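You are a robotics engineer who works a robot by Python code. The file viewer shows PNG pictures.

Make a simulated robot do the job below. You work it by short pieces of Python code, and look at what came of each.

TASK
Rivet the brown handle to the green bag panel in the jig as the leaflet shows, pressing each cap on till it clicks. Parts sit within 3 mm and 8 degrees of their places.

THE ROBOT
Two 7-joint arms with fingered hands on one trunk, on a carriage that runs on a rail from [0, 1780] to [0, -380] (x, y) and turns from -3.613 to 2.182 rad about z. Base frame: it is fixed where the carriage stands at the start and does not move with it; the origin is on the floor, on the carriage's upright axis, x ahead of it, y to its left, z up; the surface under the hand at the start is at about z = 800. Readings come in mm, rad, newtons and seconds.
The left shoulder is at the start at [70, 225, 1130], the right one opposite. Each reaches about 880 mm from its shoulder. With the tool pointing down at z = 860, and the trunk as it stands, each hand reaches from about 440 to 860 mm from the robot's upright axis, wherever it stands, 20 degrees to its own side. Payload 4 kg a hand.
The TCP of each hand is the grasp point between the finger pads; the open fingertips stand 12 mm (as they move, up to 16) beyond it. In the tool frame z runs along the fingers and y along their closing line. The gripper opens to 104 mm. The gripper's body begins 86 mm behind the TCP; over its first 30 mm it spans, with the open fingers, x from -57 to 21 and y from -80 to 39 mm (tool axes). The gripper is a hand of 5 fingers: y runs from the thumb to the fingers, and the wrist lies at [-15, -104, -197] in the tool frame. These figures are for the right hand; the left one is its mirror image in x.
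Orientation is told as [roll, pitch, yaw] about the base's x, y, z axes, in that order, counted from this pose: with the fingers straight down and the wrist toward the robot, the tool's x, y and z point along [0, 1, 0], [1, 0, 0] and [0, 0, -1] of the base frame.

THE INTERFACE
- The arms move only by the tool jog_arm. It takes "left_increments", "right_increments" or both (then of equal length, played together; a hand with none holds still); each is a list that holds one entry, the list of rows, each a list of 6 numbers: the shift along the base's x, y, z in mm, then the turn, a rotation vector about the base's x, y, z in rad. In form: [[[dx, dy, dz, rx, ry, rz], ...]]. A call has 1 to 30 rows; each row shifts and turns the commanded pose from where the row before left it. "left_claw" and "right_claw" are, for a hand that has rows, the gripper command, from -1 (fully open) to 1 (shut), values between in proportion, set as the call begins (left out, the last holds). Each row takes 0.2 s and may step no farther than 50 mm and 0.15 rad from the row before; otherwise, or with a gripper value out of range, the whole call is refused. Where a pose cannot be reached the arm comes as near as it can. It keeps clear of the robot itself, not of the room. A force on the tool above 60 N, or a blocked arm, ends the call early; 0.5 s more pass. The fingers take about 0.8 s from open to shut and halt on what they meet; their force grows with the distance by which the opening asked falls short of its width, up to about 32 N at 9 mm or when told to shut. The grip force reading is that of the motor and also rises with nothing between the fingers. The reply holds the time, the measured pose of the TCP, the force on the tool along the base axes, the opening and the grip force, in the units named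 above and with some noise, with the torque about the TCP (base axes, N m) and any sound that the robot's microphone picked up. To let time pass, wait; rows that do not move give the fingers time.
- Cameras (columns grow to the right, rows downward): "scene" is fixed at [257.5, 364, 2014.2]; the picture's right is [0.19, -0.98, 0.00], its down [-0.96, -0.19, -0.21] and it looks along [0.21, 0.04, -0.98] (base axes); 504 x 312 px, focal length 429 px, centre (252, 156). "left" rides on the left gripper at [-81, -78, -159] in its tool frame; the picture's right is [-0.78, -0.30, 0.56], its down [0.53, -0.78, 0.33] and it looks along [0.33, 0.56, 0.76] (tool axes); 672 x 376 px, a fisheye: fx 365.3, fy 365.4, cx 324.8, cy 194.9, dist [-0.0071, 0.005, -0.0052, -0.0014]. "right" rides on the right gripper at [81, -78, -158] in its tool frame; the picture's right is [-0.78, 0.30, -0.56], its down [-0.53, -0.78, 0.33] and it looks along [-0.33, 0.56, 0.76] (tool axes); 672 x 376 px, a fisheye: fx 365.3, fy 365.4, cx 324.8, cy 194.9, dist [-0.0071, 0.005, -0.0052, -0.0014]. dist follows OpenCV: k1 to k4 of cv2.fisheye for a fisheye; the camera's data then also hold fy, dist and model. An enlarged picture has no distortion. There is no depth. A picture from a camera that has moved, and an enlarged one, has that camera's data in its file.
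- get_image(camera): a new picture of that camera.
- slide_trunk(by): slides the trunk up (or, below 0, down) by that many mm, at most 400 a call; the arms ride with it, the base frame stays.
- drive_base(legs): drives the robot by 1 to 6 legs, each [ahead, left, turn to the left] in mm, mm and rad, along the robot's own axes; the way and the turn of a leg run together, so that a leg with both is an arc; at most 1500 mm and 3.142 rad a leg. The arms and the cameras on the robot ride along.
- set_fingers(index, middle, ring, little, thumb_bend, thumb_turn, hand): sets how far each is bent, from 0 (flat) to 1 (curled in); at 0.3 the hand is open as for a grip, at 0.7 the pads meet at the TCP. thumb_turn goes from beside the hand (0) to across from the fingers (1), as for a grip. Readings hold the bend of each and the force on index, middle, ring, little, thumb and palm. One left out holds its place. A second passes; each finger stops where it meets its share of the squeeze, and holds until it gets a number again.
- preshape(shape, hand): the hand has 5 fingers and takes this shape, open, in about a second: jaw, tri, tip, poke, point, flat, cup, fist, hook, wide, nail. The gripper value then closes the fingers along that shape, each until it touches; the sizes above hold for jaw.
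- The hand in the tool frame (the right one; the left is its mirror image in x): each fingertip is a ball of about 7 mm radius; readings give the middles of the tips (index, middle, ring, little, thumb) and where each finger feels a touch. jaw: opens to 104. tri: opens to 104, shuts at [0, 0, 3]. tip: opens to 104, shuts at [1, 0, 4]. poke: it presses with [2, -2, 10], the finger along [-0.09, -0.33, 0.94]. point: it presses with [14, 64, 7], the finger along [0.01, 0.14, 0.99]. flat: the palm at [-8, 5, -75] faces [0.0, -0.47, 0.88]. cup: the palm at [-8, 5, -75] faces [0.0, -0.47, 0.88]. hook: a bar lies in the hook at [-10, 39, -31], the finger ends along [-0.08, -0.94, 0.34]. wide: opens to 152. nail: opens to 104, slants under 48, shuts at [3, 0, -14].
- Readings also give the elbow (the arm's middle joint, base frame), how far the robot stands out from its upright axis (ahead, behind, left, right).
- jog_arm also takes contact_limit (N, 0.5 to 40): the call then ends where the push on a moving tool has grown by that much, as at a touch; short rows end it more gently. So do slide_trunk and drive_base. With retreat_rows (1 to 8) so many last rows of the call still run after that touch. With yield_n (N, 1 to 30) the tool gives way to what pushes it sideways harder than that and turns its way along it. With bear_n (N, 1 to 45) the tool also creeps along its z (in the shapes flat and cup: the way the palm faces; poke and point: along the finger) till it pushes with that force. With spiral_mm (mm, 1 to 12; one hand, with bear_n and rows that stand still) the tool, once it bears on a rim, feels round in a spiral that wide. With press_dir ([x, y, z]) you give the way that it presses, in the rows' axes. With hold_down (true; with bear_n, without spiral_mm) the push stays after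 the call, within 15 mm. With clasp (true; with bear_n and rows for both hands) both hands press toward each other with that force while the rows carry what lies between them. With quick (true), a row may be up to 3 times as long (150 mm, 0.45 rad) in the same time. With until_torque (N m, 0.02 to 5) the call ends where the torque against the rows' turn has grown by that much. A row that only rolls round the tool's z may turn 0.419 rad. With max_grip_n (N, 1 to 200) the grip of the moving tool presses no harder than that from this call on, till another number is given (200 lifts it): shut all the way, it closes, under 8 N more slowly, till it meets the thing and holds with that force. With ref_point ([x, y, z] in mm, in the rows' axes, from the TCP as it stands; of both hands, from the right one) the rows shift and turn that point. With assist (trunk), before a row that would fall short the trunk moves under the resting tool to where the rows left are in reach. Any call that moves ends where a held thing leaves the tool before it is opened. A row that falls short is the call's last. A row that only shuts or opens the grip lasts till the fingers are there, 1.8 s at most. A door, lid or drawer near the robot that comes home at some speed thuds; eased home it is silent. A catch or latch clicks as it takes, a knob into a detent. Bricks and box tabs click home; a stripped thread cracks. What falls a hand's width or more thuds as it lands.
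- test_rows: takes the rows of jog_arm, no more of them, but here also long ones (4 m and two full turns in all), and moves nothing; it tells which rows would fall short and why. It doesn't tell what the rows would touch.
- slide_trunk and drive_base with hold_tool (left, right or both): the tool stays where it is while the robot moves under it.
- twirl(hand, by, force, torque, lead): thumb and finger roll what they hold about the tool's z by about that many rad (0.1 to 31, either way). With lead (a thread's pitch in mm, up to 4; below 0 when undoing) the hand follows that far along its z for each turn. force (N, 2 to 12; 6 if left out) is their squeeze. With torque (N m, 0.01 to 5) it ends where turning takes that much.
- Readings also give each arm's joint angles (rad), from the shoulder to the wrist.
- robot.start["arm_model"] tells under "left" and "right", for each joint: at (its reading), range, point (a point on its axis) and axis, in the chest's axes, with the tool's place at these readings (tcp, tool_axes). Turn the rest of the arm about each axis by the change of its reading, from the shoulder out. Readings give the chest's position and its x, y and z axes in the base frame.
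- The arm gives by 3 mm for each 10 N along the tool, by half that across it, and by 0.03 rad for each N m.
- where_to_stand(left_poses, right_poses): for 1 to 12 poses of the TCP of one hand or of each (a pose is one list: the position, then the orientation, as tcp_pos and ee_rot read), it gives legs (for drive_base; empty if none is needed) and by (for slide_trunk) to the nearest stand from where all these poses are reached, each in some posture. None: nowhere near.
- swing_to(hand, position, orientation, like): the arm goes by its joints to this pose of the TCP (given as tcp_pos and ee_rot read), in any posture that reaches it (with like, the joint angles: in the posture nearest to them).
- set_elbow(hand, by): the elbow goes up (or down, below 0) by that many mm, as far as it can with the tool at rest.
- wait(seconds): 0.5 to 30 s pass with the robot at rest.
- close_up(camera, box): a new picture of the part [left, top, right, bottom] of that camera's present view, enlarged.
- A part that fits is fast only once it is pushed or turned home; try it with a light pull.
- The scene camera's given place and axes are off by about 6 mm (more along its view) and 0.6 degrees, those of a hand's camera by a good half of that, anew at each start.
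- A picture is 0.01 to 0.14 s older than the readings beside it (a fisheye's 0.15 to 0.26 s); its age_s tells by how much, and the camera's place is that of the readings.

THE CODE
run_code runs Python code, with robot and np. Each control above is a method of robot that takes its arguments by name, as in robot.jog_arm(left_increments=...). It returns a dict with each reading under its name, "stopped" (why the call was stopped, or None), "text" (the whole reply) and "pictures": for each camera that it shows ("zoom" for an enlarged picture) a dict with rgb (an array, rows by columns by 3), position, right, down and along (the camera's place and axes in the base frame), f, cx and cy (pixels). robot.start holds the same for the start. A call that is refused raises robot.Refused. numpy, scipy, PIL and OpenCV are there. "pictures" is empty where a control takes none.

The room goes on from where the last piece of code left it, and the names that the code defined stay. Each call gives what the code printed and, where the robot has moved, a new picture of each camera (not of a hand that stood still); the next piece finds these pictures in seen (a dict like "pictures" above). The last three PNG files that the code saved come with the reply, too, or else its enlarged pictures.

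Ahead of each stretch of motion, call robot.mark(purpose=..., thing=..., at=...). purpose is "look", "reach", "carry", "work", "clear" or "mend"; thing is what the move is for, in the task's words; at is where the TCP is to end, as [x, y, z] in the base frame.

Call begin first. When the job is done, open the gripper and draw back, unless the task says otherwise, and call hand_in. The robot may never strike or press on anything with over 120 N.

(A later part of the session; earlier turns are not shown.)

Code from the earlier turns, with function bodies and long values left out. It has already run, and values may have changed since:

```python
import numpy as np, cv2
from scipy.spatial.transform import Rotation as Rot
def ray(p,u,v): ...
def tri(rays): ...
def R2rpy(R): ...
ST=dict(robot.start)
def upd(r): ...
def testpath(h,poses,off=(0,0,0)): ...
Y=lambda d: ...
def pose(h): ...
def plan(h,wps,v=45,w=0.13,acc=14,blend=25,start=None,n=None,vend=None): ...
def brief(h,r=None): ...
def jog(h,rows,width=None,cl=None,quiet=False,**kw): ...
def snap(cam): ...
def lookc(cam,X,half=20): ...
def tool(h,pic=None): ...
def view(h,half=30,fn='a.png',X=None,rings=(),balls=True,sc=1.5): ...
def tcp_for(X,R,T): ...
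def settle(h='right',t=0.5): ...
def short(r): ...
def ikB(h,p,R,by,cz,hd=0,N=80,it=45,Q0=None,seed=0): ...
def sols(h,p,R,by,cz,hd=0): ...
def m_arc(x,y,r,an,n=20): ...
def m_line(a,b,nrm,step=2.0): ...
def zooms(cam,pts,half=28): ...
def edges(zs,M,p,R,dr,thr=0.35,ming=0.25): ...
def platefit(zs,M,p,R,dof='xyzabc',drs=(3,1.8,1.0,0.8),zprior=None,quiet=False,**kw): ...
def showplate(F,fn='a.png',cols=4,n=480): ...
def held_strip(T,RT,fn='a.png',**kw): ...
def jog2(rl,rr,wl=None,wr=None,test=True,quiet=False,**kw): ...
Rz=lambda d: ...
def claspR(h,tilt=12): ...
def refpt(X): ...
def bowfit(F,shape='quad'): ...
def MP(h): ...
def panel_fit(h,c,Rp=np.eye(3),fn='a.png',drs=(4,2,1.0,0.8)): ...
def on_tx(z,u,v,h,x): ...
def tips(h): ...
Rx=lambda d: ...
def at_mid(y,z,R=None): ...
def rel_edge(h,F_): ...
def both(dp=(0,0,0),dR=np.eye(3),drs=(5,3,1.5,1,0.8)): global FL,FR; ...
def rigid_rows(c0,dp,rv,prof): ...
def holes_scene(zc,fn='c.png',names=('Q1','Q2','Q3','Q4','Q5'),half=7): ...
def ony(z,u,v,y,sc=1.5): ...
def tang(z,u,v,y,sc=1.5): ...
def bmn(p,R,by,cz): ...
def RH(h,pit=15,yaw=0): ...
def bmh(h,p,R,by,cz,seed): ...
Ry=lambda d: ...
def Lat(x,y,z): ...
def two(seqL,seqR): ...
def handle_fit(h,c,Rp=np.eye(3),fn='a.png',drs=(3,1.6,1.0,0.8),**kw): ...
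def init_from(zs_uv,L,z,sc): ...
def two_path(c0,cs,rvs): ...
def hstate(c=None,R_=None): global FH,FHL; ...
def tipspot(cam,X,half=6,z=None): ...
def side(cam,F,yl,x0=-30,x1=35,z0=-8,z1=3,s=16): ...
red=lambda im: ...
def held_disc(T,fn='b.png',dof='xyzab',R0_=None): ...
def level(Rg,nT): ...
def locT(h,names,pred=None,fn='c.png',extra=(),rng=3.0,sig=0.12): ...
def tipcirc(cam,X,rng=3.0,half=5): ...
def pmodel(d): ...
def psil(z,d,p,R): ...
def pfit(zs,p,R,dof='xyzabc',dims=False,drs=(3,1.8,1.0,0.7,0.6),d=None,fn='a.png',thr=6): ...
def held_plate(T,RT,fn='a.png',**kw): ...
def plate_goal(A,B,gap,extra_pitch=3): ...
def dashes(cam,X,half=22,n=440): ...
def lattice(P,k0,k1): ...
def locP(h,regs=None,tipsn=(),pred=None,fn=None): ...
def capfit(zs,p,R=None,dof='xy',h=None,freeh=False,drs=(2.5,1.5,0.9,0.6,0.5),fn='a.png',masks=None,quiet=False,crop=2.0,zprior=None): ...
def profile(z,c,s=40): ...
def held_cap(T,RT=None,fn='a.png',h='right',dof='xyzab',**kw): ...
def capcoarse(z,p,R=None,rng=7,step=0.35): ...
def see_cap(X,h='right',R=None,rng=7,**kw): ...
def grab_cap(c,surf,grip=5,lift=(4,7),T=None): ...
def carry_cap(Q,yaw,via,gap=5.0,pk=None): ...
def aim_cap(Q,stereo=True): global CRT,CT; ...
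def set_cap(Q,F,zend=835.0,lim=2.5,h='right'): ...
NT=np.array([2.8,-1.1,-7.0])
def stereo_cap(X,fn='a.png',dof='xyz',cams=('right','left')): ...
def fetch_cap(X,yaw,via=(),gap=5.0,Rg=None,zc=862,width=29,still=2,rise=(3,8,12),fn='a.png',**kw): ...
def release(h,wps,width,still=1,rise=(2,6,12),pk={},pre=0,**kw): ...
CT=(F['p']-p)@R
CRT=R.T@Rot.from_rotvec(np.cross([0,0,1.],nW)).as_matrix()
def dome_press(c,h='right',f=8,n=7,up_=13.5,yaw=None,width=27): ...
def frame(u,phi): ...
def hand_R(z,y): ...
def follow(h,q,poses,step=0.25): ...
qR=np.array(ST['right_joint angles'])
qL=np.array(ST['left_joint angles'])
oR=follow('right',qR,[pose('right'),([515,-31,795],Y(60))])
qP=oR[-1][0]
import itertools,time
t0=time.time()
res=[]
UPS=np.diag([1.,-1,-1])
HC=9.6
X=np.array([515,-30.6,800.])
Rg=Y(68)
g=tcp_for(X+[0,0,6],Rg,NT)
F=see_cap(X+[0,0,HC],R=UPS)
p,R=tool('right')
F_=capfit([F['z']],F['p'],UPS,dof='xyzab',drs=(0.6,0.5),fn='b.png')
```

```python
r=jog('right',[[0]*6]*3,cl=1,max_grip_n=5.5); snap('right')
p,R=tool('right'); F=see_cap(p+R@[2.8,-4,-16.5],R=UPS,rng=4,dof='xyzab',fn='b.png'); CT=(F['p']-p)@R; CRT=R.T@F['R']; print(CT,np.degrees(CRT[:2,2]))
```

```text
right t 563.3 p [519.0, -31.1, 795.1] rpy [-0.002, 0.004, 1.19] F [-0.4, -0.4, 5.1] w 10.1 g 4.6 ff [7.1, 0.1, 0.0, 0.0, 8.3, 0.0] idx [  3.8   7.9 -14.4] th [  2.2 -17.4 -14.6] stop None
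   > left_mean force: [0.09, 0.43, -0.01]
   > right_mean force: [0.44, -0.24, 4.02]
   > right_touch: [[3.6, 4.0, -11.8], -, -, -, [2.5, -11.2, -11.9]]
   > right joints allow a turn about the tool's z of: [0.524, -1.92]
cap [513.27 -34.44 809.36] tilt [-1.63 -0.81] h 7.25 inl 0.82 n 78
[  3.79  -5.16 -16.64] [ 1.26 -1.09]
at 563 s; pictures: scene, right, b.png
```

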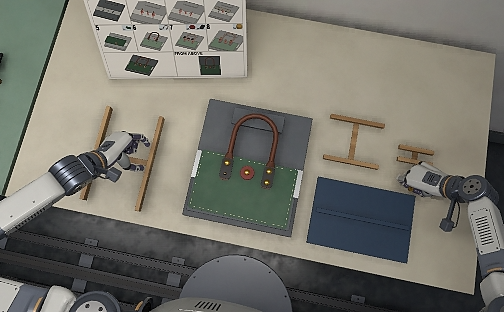

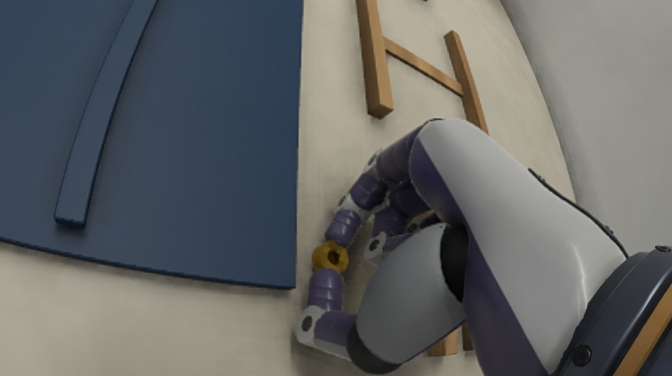

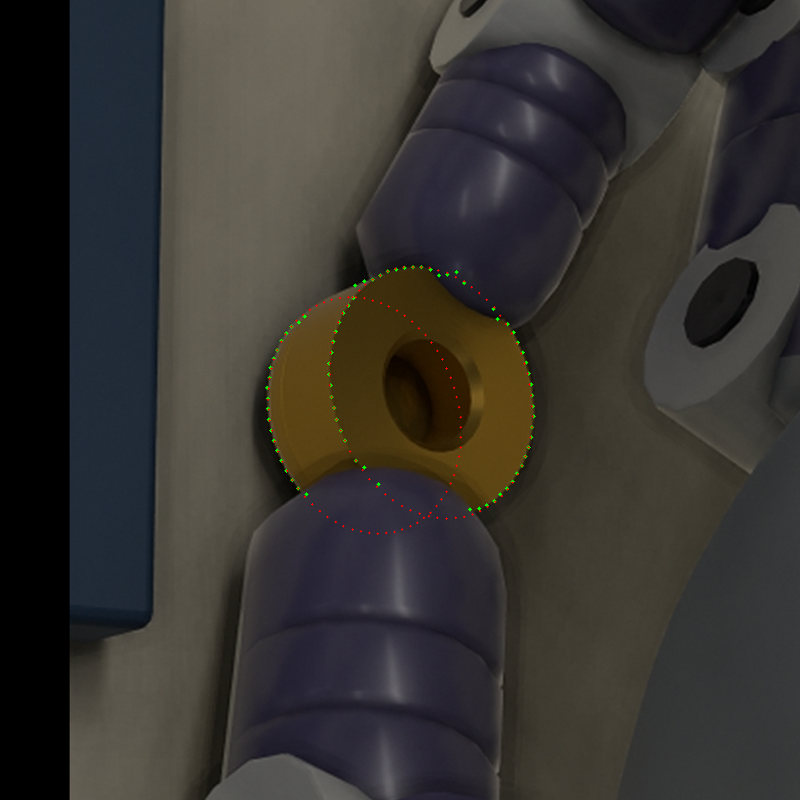

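```python
robot.mark(purpose='carry',thing='cap',at=[500,270,925.])
jog('right',[[0,0,5,0,0,0],[0,0,8,0,0,0]],quiet=True)
r=upd(robot.preshape(shape='nail',hand='left')); snap('right'); snap('left'); brief('right'); brief('left')
p,R=tool('right'); F=see_cap(p+R@CT,R=R@CRT,rng=3,dof='xyzab',fn='b.png'); CT=(F['p']-p)@R; CRT=R.T@F['R']; print(CT,np.degrees(CRT[:2,2]))
a,e,phi=85,20,-55
U=np.array([np.cos(np.radians(a))*np.cos(np.radians(e)),np.sin(np.radians(a))*np.cos(np.radians(e)),np.sin(np.radians(e))])
HCEN=np.array([480,245,925.])   # centre of the cap's open face at the handover
RRh=hand_R(U,frame(U,phi)); RLh=hand_R(-U,frame(U,phi+90))
LT=np.array([-2.8,-1.2,-8.0])   # where the open face is to lie in the left tool
gR=tcp_for(HCEN,RRh,CT); gL=tcp_for(HCEN+U*26,RLh,LT); print(gR,gL,np.degrees(R2rpy(RRh)),np.degrees(R2rpy(RLh)))
pR,R_=tool('right'); pL,RL_=tool('left')
def part(R1,R2,f): return Rot.from_rotvec(Rot.from_matrix(R2@R1.T).as_rotvec()*f).as_matrix()@R1
rr=plan('right',[(pR+[0,12,62],part(R_,RRh,0.12)),(gR-U*25+[0,0,8],part(R_,RRh,0.95)),(gR,RRh)],start=(pR,R_),v=45,w=0.135,acc=11,blend=25)
rl=plan('left',[(gL+U*70+[0,0,0],part(RL_,RLh,0.95)),(gL,RLh)],start=(pL,RL_),n=len(rr)+1,v=45,acc=7,blend=30)
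print(len(rr),len(rl),np.abs(np.array(rr)[:,3:]).max(),np.linalg.norm(np.array(rr)[:,3:],axis=1).max(),np.linalg.norm(np.array(rl)[:,:3],axis=1).max())
rr2=rr+[[0]*6]; print(robot.test_rows(left_increments=[rl],right_increments=[rr2])['text'][:600])
# lowest points of each hand along the way
HP=np.array([[0,0,0],[-58,30,-60],[-58,45,-80],[24,50,-40],[0,55,-40],[-58,-68,-129],[24,-68,-129],[-58,40,-129],[24,40,-129],[95,-90,-165],[-15,-104,-197]])
for h,rows,(p0,R0_) in(('right',rr,(pR,R_)),('left',rl,(pL,RL_))):
    p,R=p0.copy(),R0_.copy(); o=[]
    for x in rows:
        p=p+x[:3]; R=Rot.from_rotvec(x[3:]).as_matrix()@R; P=p+(HP*([1,1,1] if h=='right' else [-1,1,1]))@R.T; k=P[:,2].argmin(); o.append(P[k].round().astype(int).tolist())
    print(h,o[::2],o[-1])
oR=follow('right',np.array(ST['right_joint angles']),[pose('right'),(gR,RRh)]); oL=follow('left',np.array(ST['left_joint angles']),[pose('left'),(gL,RLh),(np.array([444,490,850.]),Y(-70))])
print(oR[-1][:3],oR[-1][3][3:6].round()); print([(x[0].round(2),round(x[1],2),x[3][3:6].round()) for x in oL])
```

```text
right t 565.0 p [519.0, -32.2, 803.6] rpy [0.0, 0.005, 1.19] F [0.0, 0.3, 0.0] w 8.8 g 5.5 ff [5.3, 0.0, 0.0, 0.1, 5.6, 0.0] idx [  3.6   7.7 -13.9] th [  3.6 -19.3 -14.9] stop None
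left t 565.0 p [438.6, 706.9, 903.2] rpy [-0.433, -0.001, 0.004] F [-0.4, 1.0, 0.3] w 103.9 g 0.0 ff [0.0, 0.0, 0.0, 0.0, 0.1, 0.1] idx [ 0.1 59.3  1.7] th [  0.2 -59.    2. ] stop None
cap [514.32 -34.09 816.75] tilt [-1.95 -3.99] h 7.25 inl 0.79 n 76
[  3.38  -4.09 -13.42] [ 0.34 -4.14]
[480.83 259.4  924.62] [484.1  262.17 929.65] [122.4   50.33  21.03] [-66.04 -32.61 -18.47]
24 25 0.09410044147349504 0.12986184277296342 23.99877699552365
every row is in reach
left fingertips at the last pose, as now bent (base frame): [[532.0, 245.0, 959.0], [492.0, 309.0, 936.0], [500.0, 322.0, 925.0], [507.0, 331.0, 917.0], [439.0, 276.0, 897.0]]
right fingertips at the last pose, as now bent (base frame): [[487.0, 248.0, 917.0], [467.0, 208.0, 903.0], [452.0, 205.0, 894.0], [441.0, 204.0, 887.0], [471.0, 241.0, 936.0]]
right [[519, -31, 808], [519, -25, 835], [517, -9, 868], [512, 22, 875], [508, 52, 882], [571, 29, 870], [553, 54, 859], [553, 71, 848], [527, 101, 838], [504, 88, 827], [467, 127, 821], [450, 158, 819]] [448, 163, 818]
left [[438, 704, 904], [440, 687, 906], [444, 657, 910], [451, 612, 916], [457, 565, 922], [464, 518, 929], [470, 471, 935], [530, 495, 941], [459, 531, 932], [474, 483, 920], [475, 446, 907], [475, 423, 896], [475, 414, 892]] [475, 414, 892]
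(array([ 0.08,  0.88, -0.46,  1.84,  2.18, -0.63,  1.1 ]), np.float64(0.6698859334500278), np.float64(478.90006369885793)) [[105. -85. 972.]
 [200. -49. 949.]
 [390.  55. 929.]]
Traceback (most recent call last):
  File "code259", line 25, in <module>
    print(oR[-1][:3],oR[-1][3][3:6].round()); print([(x[0].round(2),round(x[1],2),x[3][3:6].round()) for x in oL])
                                                                                                              ^^
TypeError: 'NoneType' object is not iterable
at 565 s; pictures: scene, right, left, b.png
```

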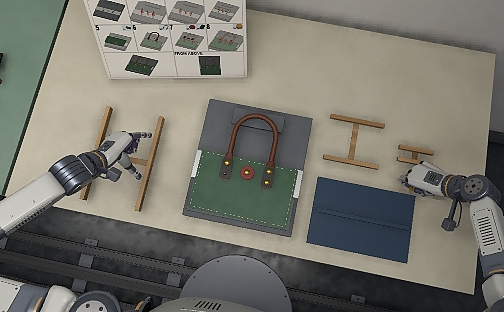

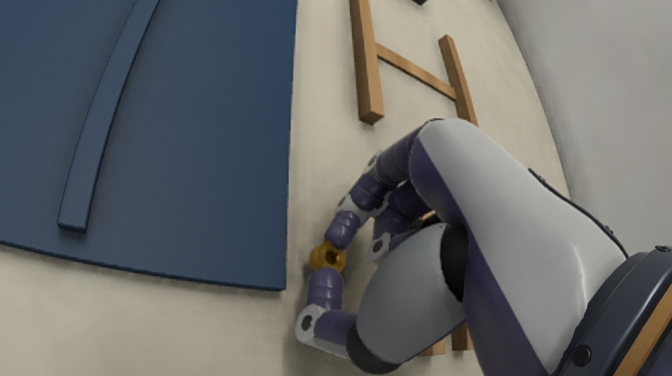

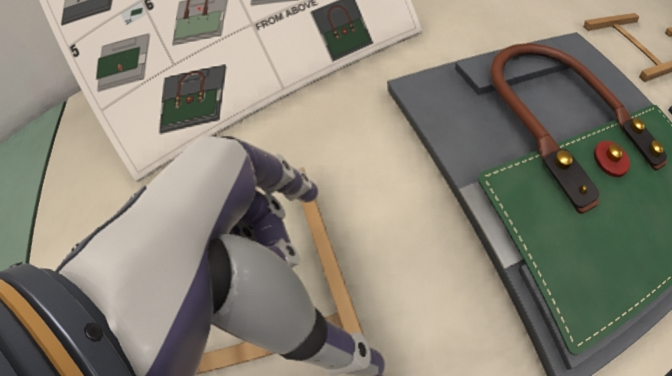

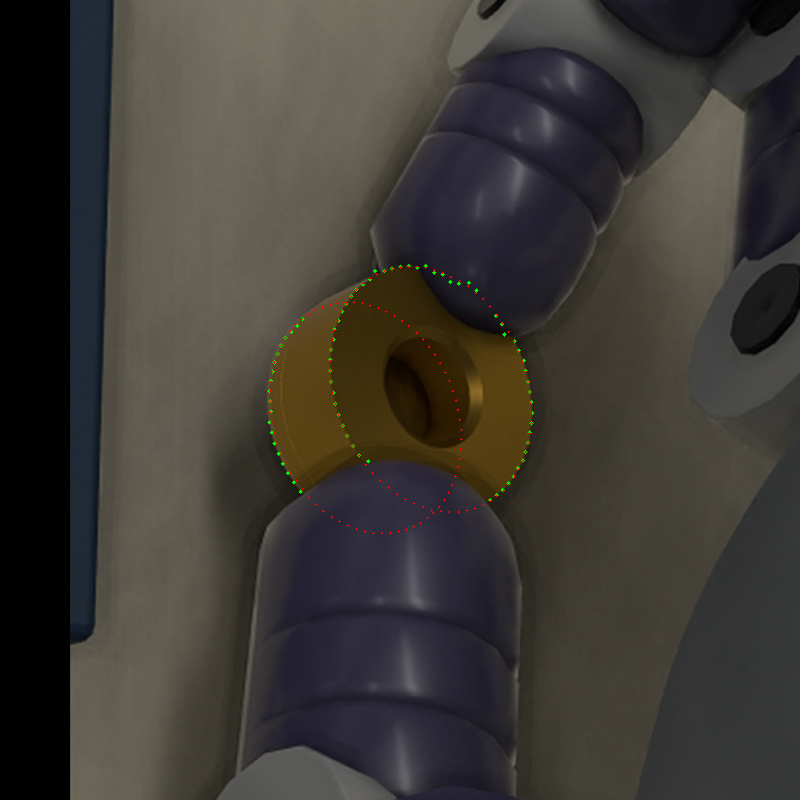

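```python
r=upd(robot.wait(seconds=0.5)); snap('right'); brief('right',r)
p,R=tool('right'); F=see_cap(p+R@CT,R=R@CRT,rng=2,dof='xyzab',fn=None); print((F['p']-p)@R)
HCEN=np.array([480,245,945.]); gR=tcp_for(HCEN,RRh,CT); gL=tcp_for(HCEN+U*26,RLh,LT)
qL=np.array(ST['left_joint angles']); o=follow('left',qL,[pose('left'),(gL,RLh)],0.12); print(o and (o[-1][0].round(2),o[-1][1],o[-1][3][3:6].round()))
for yaw in(-50,-60,-75,-90,55,70):
    o2=follow('left',o[-1][0],[(gL,RLh),(np.array([444,490,850.]),Y(yaw))],0.1) if o else None
    print(yaw,o2 and (o2[-1][0].round(2),round(o2[-1][1],2),round(o2[-1][2])),short(testpath('left',[(gL,RLh),([450,440,885],Y(yaw)),([444,490,828],Y(yaw))])))
```

```text
right t 565.5 p [519.0, -32.1, 803.6] rpy [0.0, 0.005, 1.19] F [-0.1, -0.2, -0.7] w 8.8 g 5.0 ff [5.3, 0.0, 0.0, 0.0, 5.7, 0.0] idx [  3.6   7.7 -13.9] th [  3.6 -19.3 -14.9] stop None
   > left_mean force: [-0.03, -0.1, 0.1]
   > right_mean force: [-0.05, 0.28, -0.43]
   > right_touch: [[2.9, 2.8, -7.5], -, -, -, [2.5, -12.2, -10.7]]
cap [514.24 -34.11 816.88] tilt [-1.85 -3.75] h 7.25 inl 0.75 n 75
[  3.42  -4.14 -13.55]
(array([ 0.69,  0.47, -1.21,  1.75,  0.18,  0.04,  1.5 ]), np.float64(0.766287194519814), array([[273., 760., 957.],
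       [331., 674., 945.],
       [426., 478., 949.]]))
-50 (array([ 1.37,  0.88, -1.84,  2.14,  0.82, -0.74,  0.68]), np.float64(0.37), 429) every row is in reach
-60 (array([ 1.56,  0.84, -2.05,  2.09,  1.01, -0.54,  0.47]), np.float64(0.43), 448) every row is in reach
-75 None every row is in reach
-90 (array([ 1.57,  0.79, -2.02,  1.9 , -1.27,  0.59,  2.41]), np.float64(0.54), 500) every row is in reach
55 None every row is in reach
70 (array([ 0.14, -0.39, -0.42,  1.88, -1.07, -1.99,  1.16]), np.float64(0.01), 157) every row is in reach
at 566 s; pictures: scene, 2212_zoom.png
```

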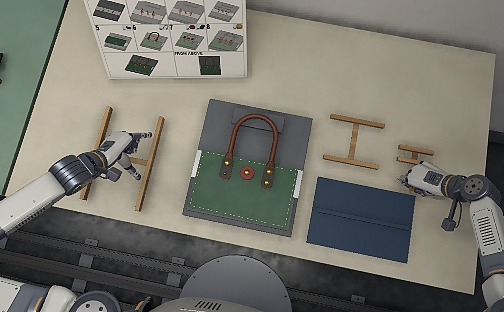

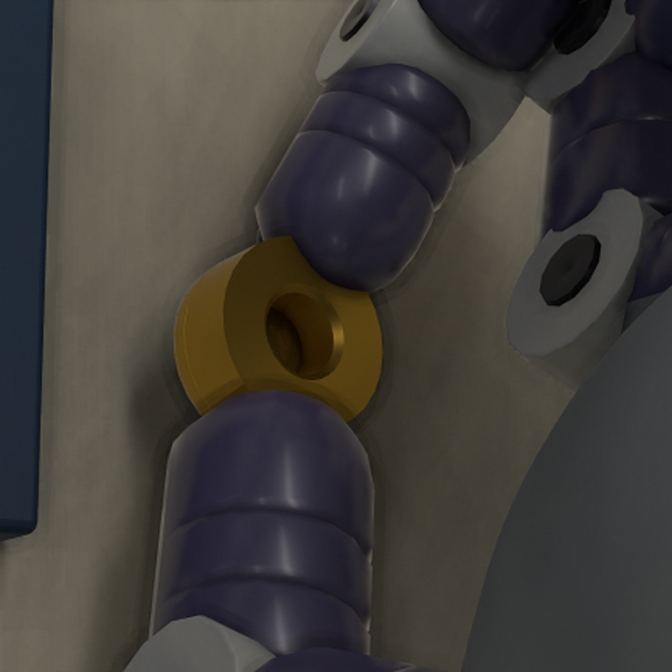

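```python
CT=(F['p']-p)@R; CRT=R.T@F['R']
RRh=hand_R(U,frame(U,phi)); RRh=Rot.from_rotvec(np.cross(RRh@CRT[:,2],U)).as_matrix()@RRh
gR=tcp_for(HCEN,RRh,CT); gL=tcp_for(HCEN+U*26,RLh,LT)
pR,R_=tool('right'); pL,RL_=tool('left')
rr=plan('right',[(pR+[0,12,70],part(R_,RRh,0.12)),(gR-U*22+[0,0,6],part(R_,RRh,0.96)),(gR,RRh)],start=(pR,R_),v=42,w=0.125,acc=9,blend=25)
rl=plan('left',[(gL+U*75,part(RL_,RLh,0.96)),(gL,RLh)],start=(pL,RL_),n=min(30,len(rr)+2),v=45,acc=4.5,blend=30)
print(len(rr),len(rl),np.linalg.norm(np.array(rl)[:,:3],axis=1).round())
robot.mark(purpose='carry',thing='cap',at=[float(x) for x in gR])
r=jog2(rl,rr,wl=28); settle('right'); snap('left')
p,R=tool('right'); F=see_cap(p+R@CT,R=R@CRT,rng=2.5,dof='xyzab',fn=None); CT=(F['p']-p)@R; CRT=R.T@F['R']; print('right',CT,np.degrees(CRT[:2,2]))
pl,Rl=tool('left'); print('left by readings',(F['p']-pl)@Rl,np.degrees((Rl.T@F['R'])[:2,2]))
view('right',half=40,fn='a.png',X=F['p']+U*10); view('left',half=40,fn='b.png',X=F['p']+U*12,rings=[])
```

```text
26 28 [ 2.  4.  7.  9. 12. 14. 17. 19. 22. 24. 25. 25. 25. 25. 25. 25. 25. 25. 24. 21. 18. 16. 14. 12.  9.  7.  4.  2.]
left t 571.6 p [485.0, 262.1, 951.3] rpy [-1.155, -0.57, -0.319] F [0.0, 0.0, 0.1] w 29.3 g 0.1 ff [0.0, 0.0, 0.0, 0.0, 0.0, 0.0] idx [ -0.5  21.2 -14.5] th [ -1.9 -22.  -14.8] stop None
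right t 571.6 p [480.6, 258.9, 946.3] rpy [2.058, 0.913, 0.275] F [-0.9, 0.4, -0.5] w 10.8 g 2.9 ff [2.3, 0.1, 0.0, 0.1, 2.5, 0.1] idx [  3.8   7.1 -14.1] th [  2.4 -18.3 -14.4] stop None
   > right_touch: [[4.7, 1.9, -9.2], -, -, -, [4.0, -12.6, -11.7]]
   > left joints allow a turn about the tool's z of: [5.411, -2.967]
   > right joints allow a turn about the tool's z of: [2.443, -3.665]
cap [477.52 243.62 947.66] tilt [10.21 52.01] h 7.25 inl 0.80 n 88
right [  4.    -5.59 -14.43] [ 6.31 -2.5 ]
left by readings [-7.45 -2.76 18.52] [1.35 6.17]
at 572 s; pictures: scene, right, left, a.png, b.png
```

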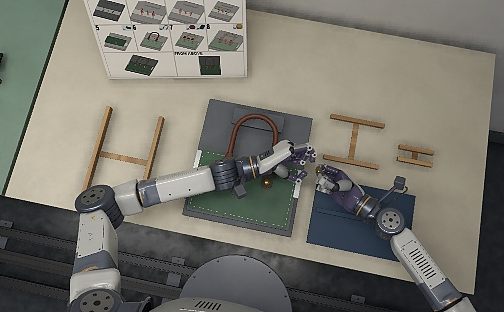

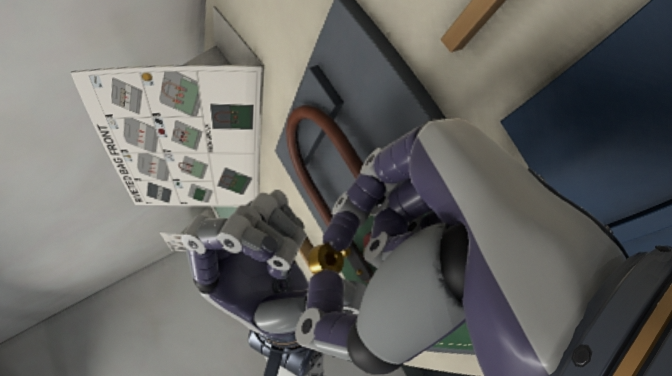

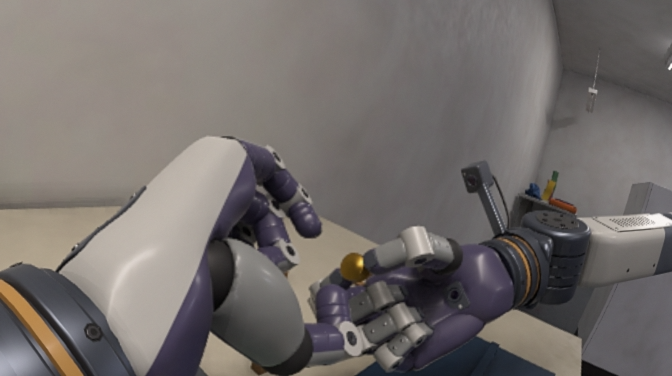

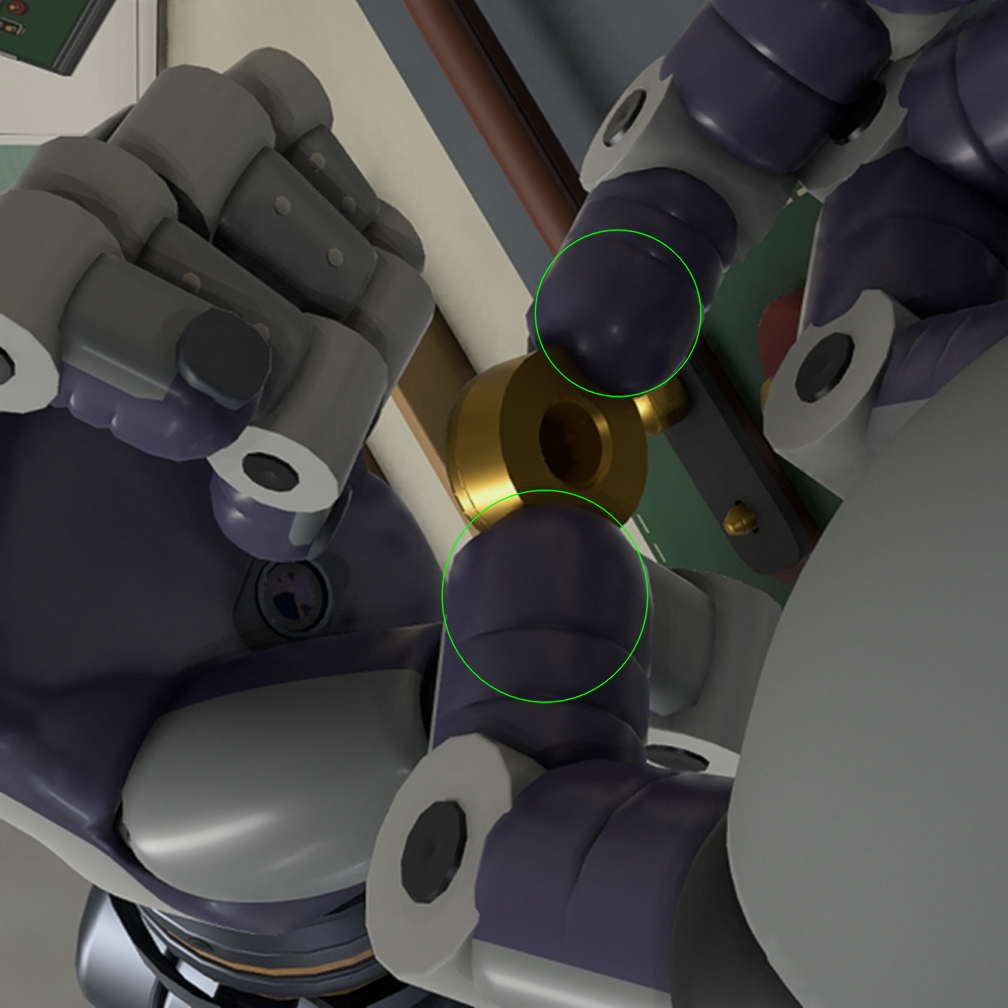

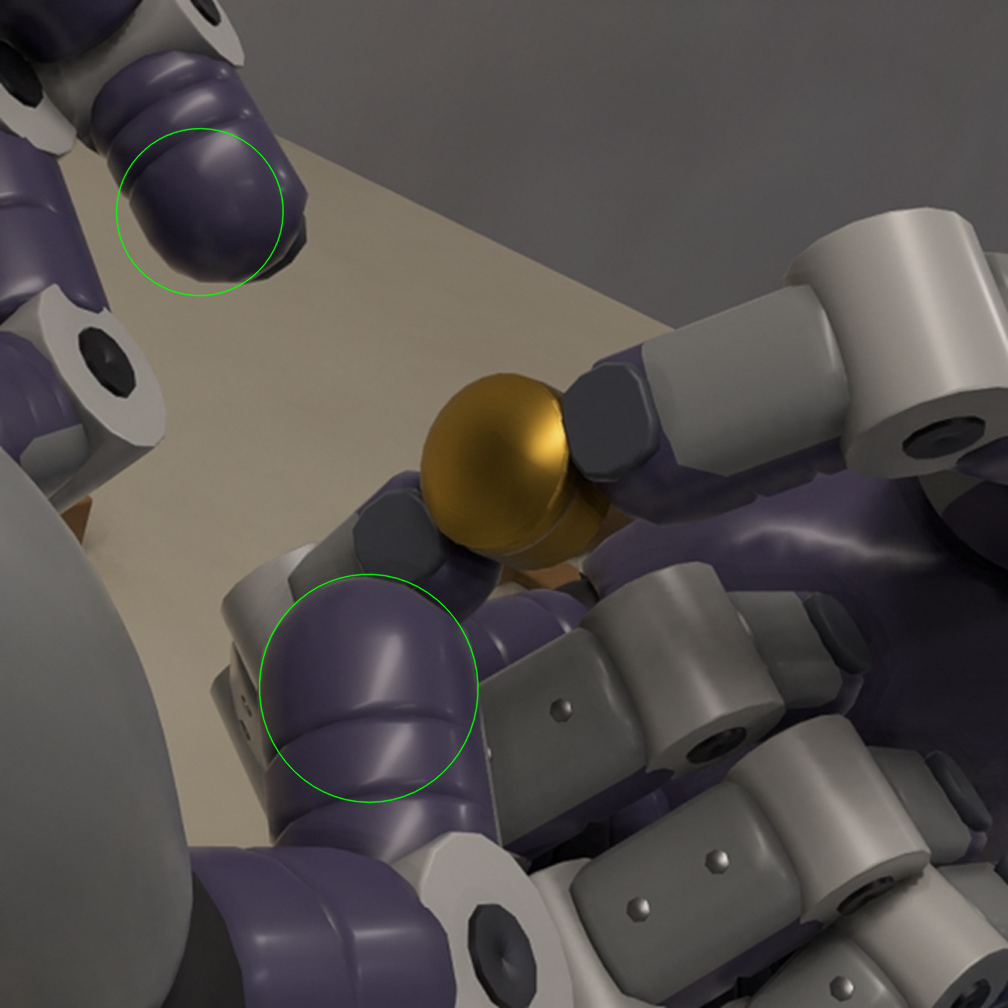

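```python
def cap_both(Tl=None,rng=5):
    global CT,CRT
    p,R=tool('right'); F=see_cap(p+R@CT,R=R@CRT,rng=2.0,dof='xyzab',fn='a.png'); CT=(F['p']-p)@R; CRT=R.T@F['R']; print('in right',CT,np.degrees(CRT[:2,2]))
    pl,Rl=tool('left'); X=F['p'] if Tl is None else pl+Rl@Tl
    z=lookc('left',X+F['R'][:,2]*5,24); c=capcoarse(z,X,F['R'],rng)
    G=capfit([z],c,F['R'],dof='xyz',drs=(0.9,0.6,0.5),fn='b.png',crop=2.6)
    print('in left: readings',(F['p']-pl)@Rl,'camera',(G['p']-pl)@Rl,'axis',np.degrees((Rl.T@F['R'])[:2,2]))
    u=lambda v:v/np.linalg.norm(v); Xt,res=tri([(F['z']['position'],u(F['p']-F['z']['position'])),(z['position'],u(G['p']-z['position']))]); print('rays',(Xt-pl)@Rl,res)
    return F,G
F,G=cap_both()
# left fingertip balls as the left camera sees them
pl,Rl=tool('left'); zb=lookc('left',F['p']+U*12,40)
for nm,(u_,v_),zt in(('index',(216,203),-14.3),('thumb',(371,688),-14.8)):
    o,d=ray(zb,u_/1.5,v_/1.5); t=(zt-(o-pl)@Rl[:,2])/(d@Rl[:,2]); print(nm,(o+d*t-pl)@Rl)
print(ST['left_fingertips'][0],ST['left_fingertips'][4])
p,R=tool('right'); za=lookc('right',F['p']+U*10,40); o,d=ray(za,224/1.5,357/1.5); X=pl+Rl@[-2,19.5,-7.5]; print('left index nail from the right camera: miss',(o+d*((X-o)@d)-X)@Rl)
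```

```text
cap [477.48 243.72 947.59] tilt [ 9.93 52.08] h 7.25 inl 0.75 n 89
in right [  3.9   -5.55 -14.35] [ 6.05 -2.63]
cap [480.01 242.94 947.79] tilt [ 9.93 52.08] h 7.25 inl 0.73 n 92
in left: readings [-7.4  -2.86 18.45] camera [-6.23 -0.52 18.91] axis [1.22 5.91]
rays [-7.06 -2.14 17.67] [1.02, 1.02]
index [ -2.11  21.18 -14.3 ]
thumb [ -2.05 -22.17 -14.8 ]
[-0.5, 21.2, -14.5] [-1.9, -22.0, -14.8]
left index nail from the right camera: miss [-0.83 -0.67 -0.22]
at 572 s; pictures: a.png, b.png
```

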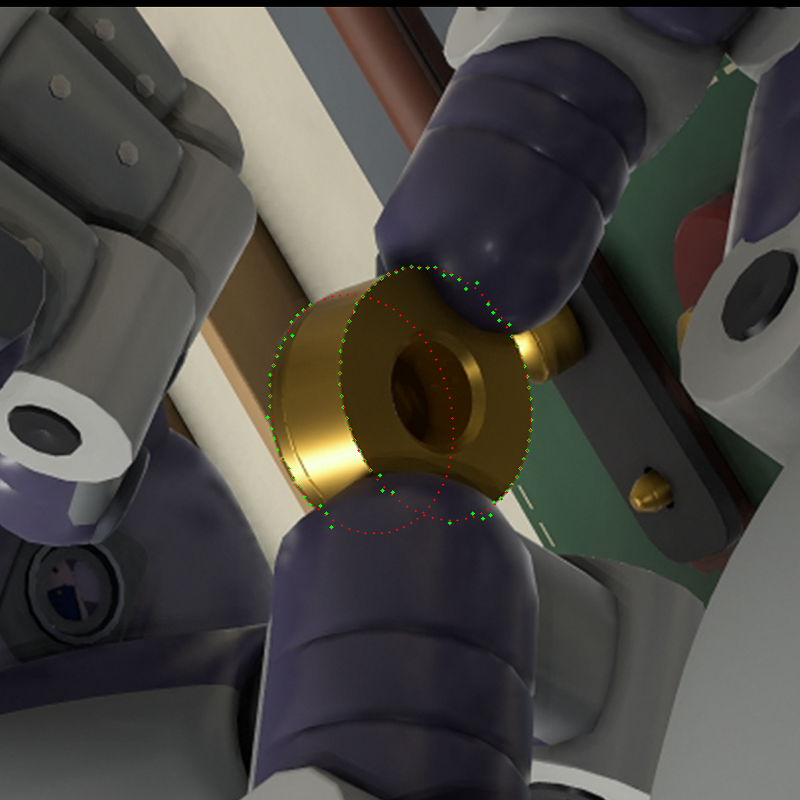

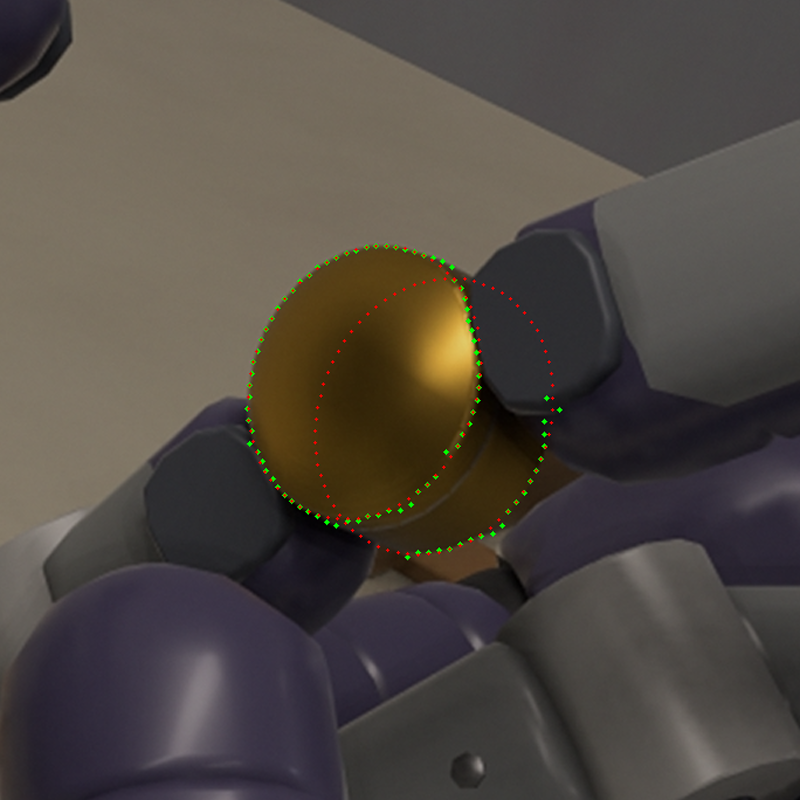

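```python
LT=np.array([-2.9,-1.3,-8.0])
pl,Rl=tool('left'); Tn=np.array([-6.5,-0.85,18.2]); X=pl+Rl@Tn
rv=np.cross(-Rl[:,2],F['R'][:,2])*0.8; Rg=Rot.from_rotvec(rv).as_matrix()@Rl; c0=pl+Rl@LT; d=X-c0; ax=-F['R'][:,2]; dl=d-(d@ax)*ax; L=d@ax; print(dl,L,np.degrees(rv))
rows=[list(dl*a+ax*L*b)+list(rv*a) for a,b in((.35,.07),(.4,.14),(.25,.18),(0,.19),(0,.18),(0,.15),(0,.09))]
robot.mark(purpose='reach',thing='cap',at=[float(x) for x in tcp_for(X,Rg,LT)])
r=jog('left',rows,contact_limit=2.5,ref_point=[float(x) for x in c0-pl]); settle('left'); snap('right'); brief('right')
F,G=cap_both(LT,rng=4)
view('left',half=26,fn='c.png',X=G['p']+U*6)
```

```text
[ 0.67 -1.78  3.95] 26.08428635384817 [ 2.04  1.35 -4.16]
left t 573.9 p [480.4, 237.9, 943.0] rpy [-1.122, -0.529, -0.409] F [-0.8, 0.0, -0.5] w 29.3 g 0.1 ff [0.0, 0.0, 0.1, 0.0, 0.1, 0.1] idx [ -0.5  21.2 -14.5] th [ -1.9 -22.  -14.8] stop None
   > right_touch: [[4.9, 2.3, -9.0], -, -, -, [3.7, -12.3, -11.1]]
   > left joints allow a turn about the tool's z of: [5.411, -2.967]
right t 574.4 p [480.7, 258.7, 946.2] rpy [2.058, 0.913, 0.275] F [0.1, 0.2, -0.3] w 10.8 g 3.6 ff [2.3, 0.1, 0.1, 0.1, 2.4, 0.1] idx [  3.8   7.1 -14.1] th [  2.4 -18.3 -14.4] stop None
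cap [477.63 243.71 947.49] tilt [ 9.54 52.03] h 7.25 inl 0.72 n 86
in right [  3.91  -5.49 -14.27] [ 5.91 -3.11]
cap [479.51 243.62 948.33] tilt [ 9.54 52.03] h 7.25 inl 0.76 n 91
in left: readings [-4.03 -1.97 -6.37] camera [-3.59 -0.02 -6.9 ] axis [-0.28  0.8 ]
rays [-3.93 -1.07 -6.8 ] [1.0, 1.0]
at 574 s; pictures: scene, left, a.png, b.png, c.png
```

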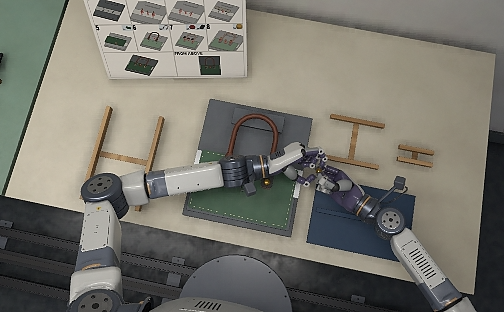

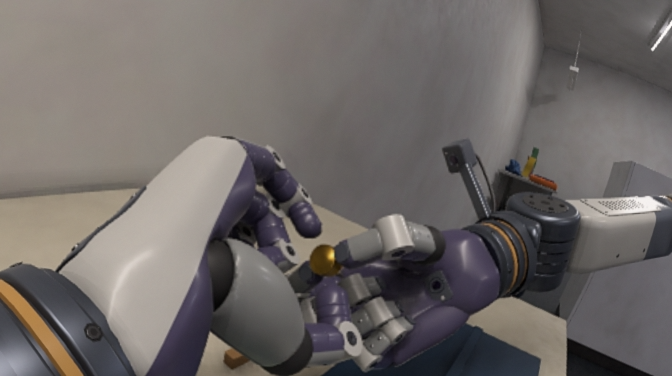

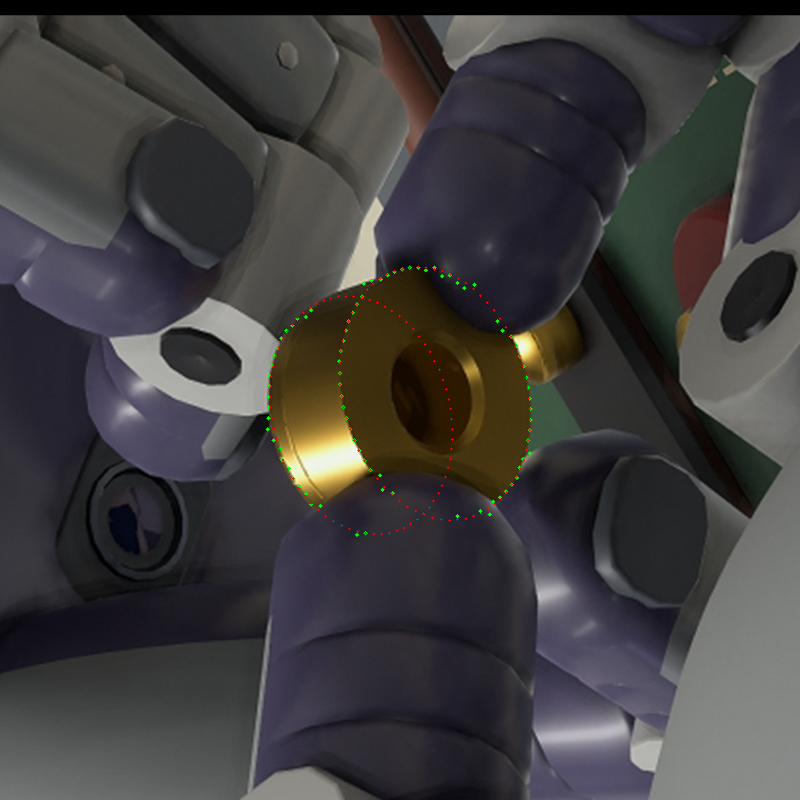

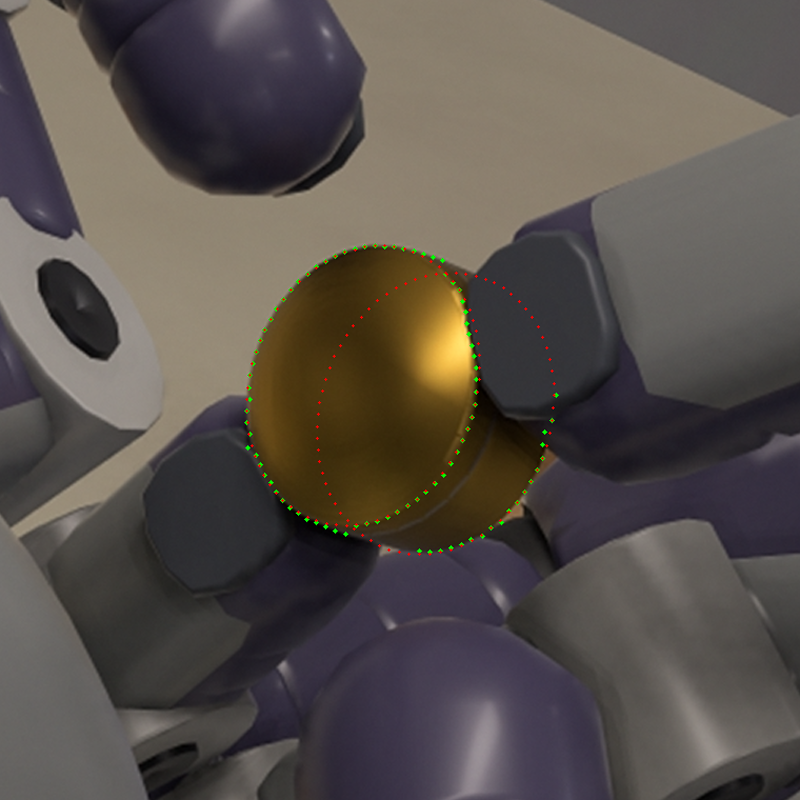

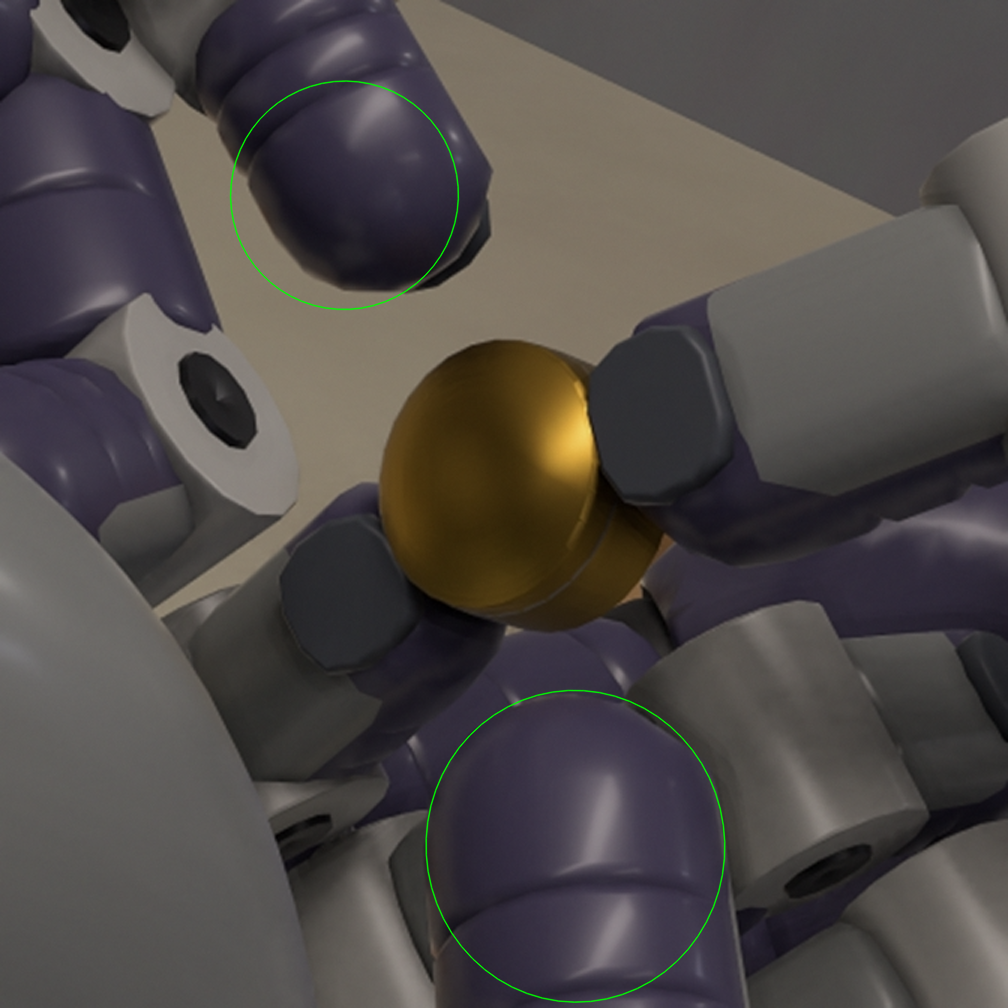

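```python
pl,Rl=tool('left'); d=Rl@(np.array([-3.7,-0.4,-6.8])-[-2.9,-1.2,-8.5])
r=jog('left',[list(d)+[0,0,0]]+[[0]*6],quiet=True)
r=jog('left',[[0]*6]*6,cl=1,max_grip_n=5); snap('left'); snap('right'); brief('right')
F,G=cap_both(np.array([-2.9,-1.2,-8.5]),rng=3)
view('left',half=26,fn='c.png',X=G['p']+U*6)
```

```text
left t 577.3 p [479.7, 235.4, 944.8] rpy [-1.122, -0.529, -0.407] F [0.0, 0.5, 0.6] w 10.9 g 4.7 ff [4.4, 0.0, 0.1, 0.0, 4.2, 0.2] idx [ -4.6  12.4 -13.9] th [ -2.8 -13.9 -16.3] stop None
   > left_mean force: [-0.07, 0.16, 0.18]
   > left_touch: [[-2.6, 6.9, -13.8], -, -, -, [-2.2, -8.0, -15.1]]
   > right_mean force: [0.05, -0.13, 0.0]
   > right_touch: [[5.4, 3.1, -7.5], -, -, -, [5.5, -13.4, -10.6]]
   > left joints allow a turn about the tool's z of: [5.411, -2.967]
right t 577.3 p [480.6, 258.6, 946.1] rpy [2.058, 0.913, 0.275] F [-0.6, -1.1, -0.3] w 8.1 g 2.6 ff [3.4, 0.0, 0.0, 0.0, 3.7, 0.1] idx [  3.8   7.1 -14.1] th [  2.6 -17.5 -14.2] stop None
cap [477.52 244.09 947.3 ] tilt [13.15 51.35] h 7.25 inl 0.58 n 72
in right [  3.74  -5.2  -13.87] [ 8.82 -0.86]
cap [480.22 243.19 949.38] tilt [13.15 51.35] h 7.25 inl 0.65 n 68
in left: readings [-1.99 -4.45 -8.01] camera [-2.21 -0.94 -8.39] axis [1.97 3.8 ]
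rays [-2.47 -2.33 -7.67] [1.58, 1.58]
at 577 s; pictures: scene, left, a.png, b.png, c.png
```

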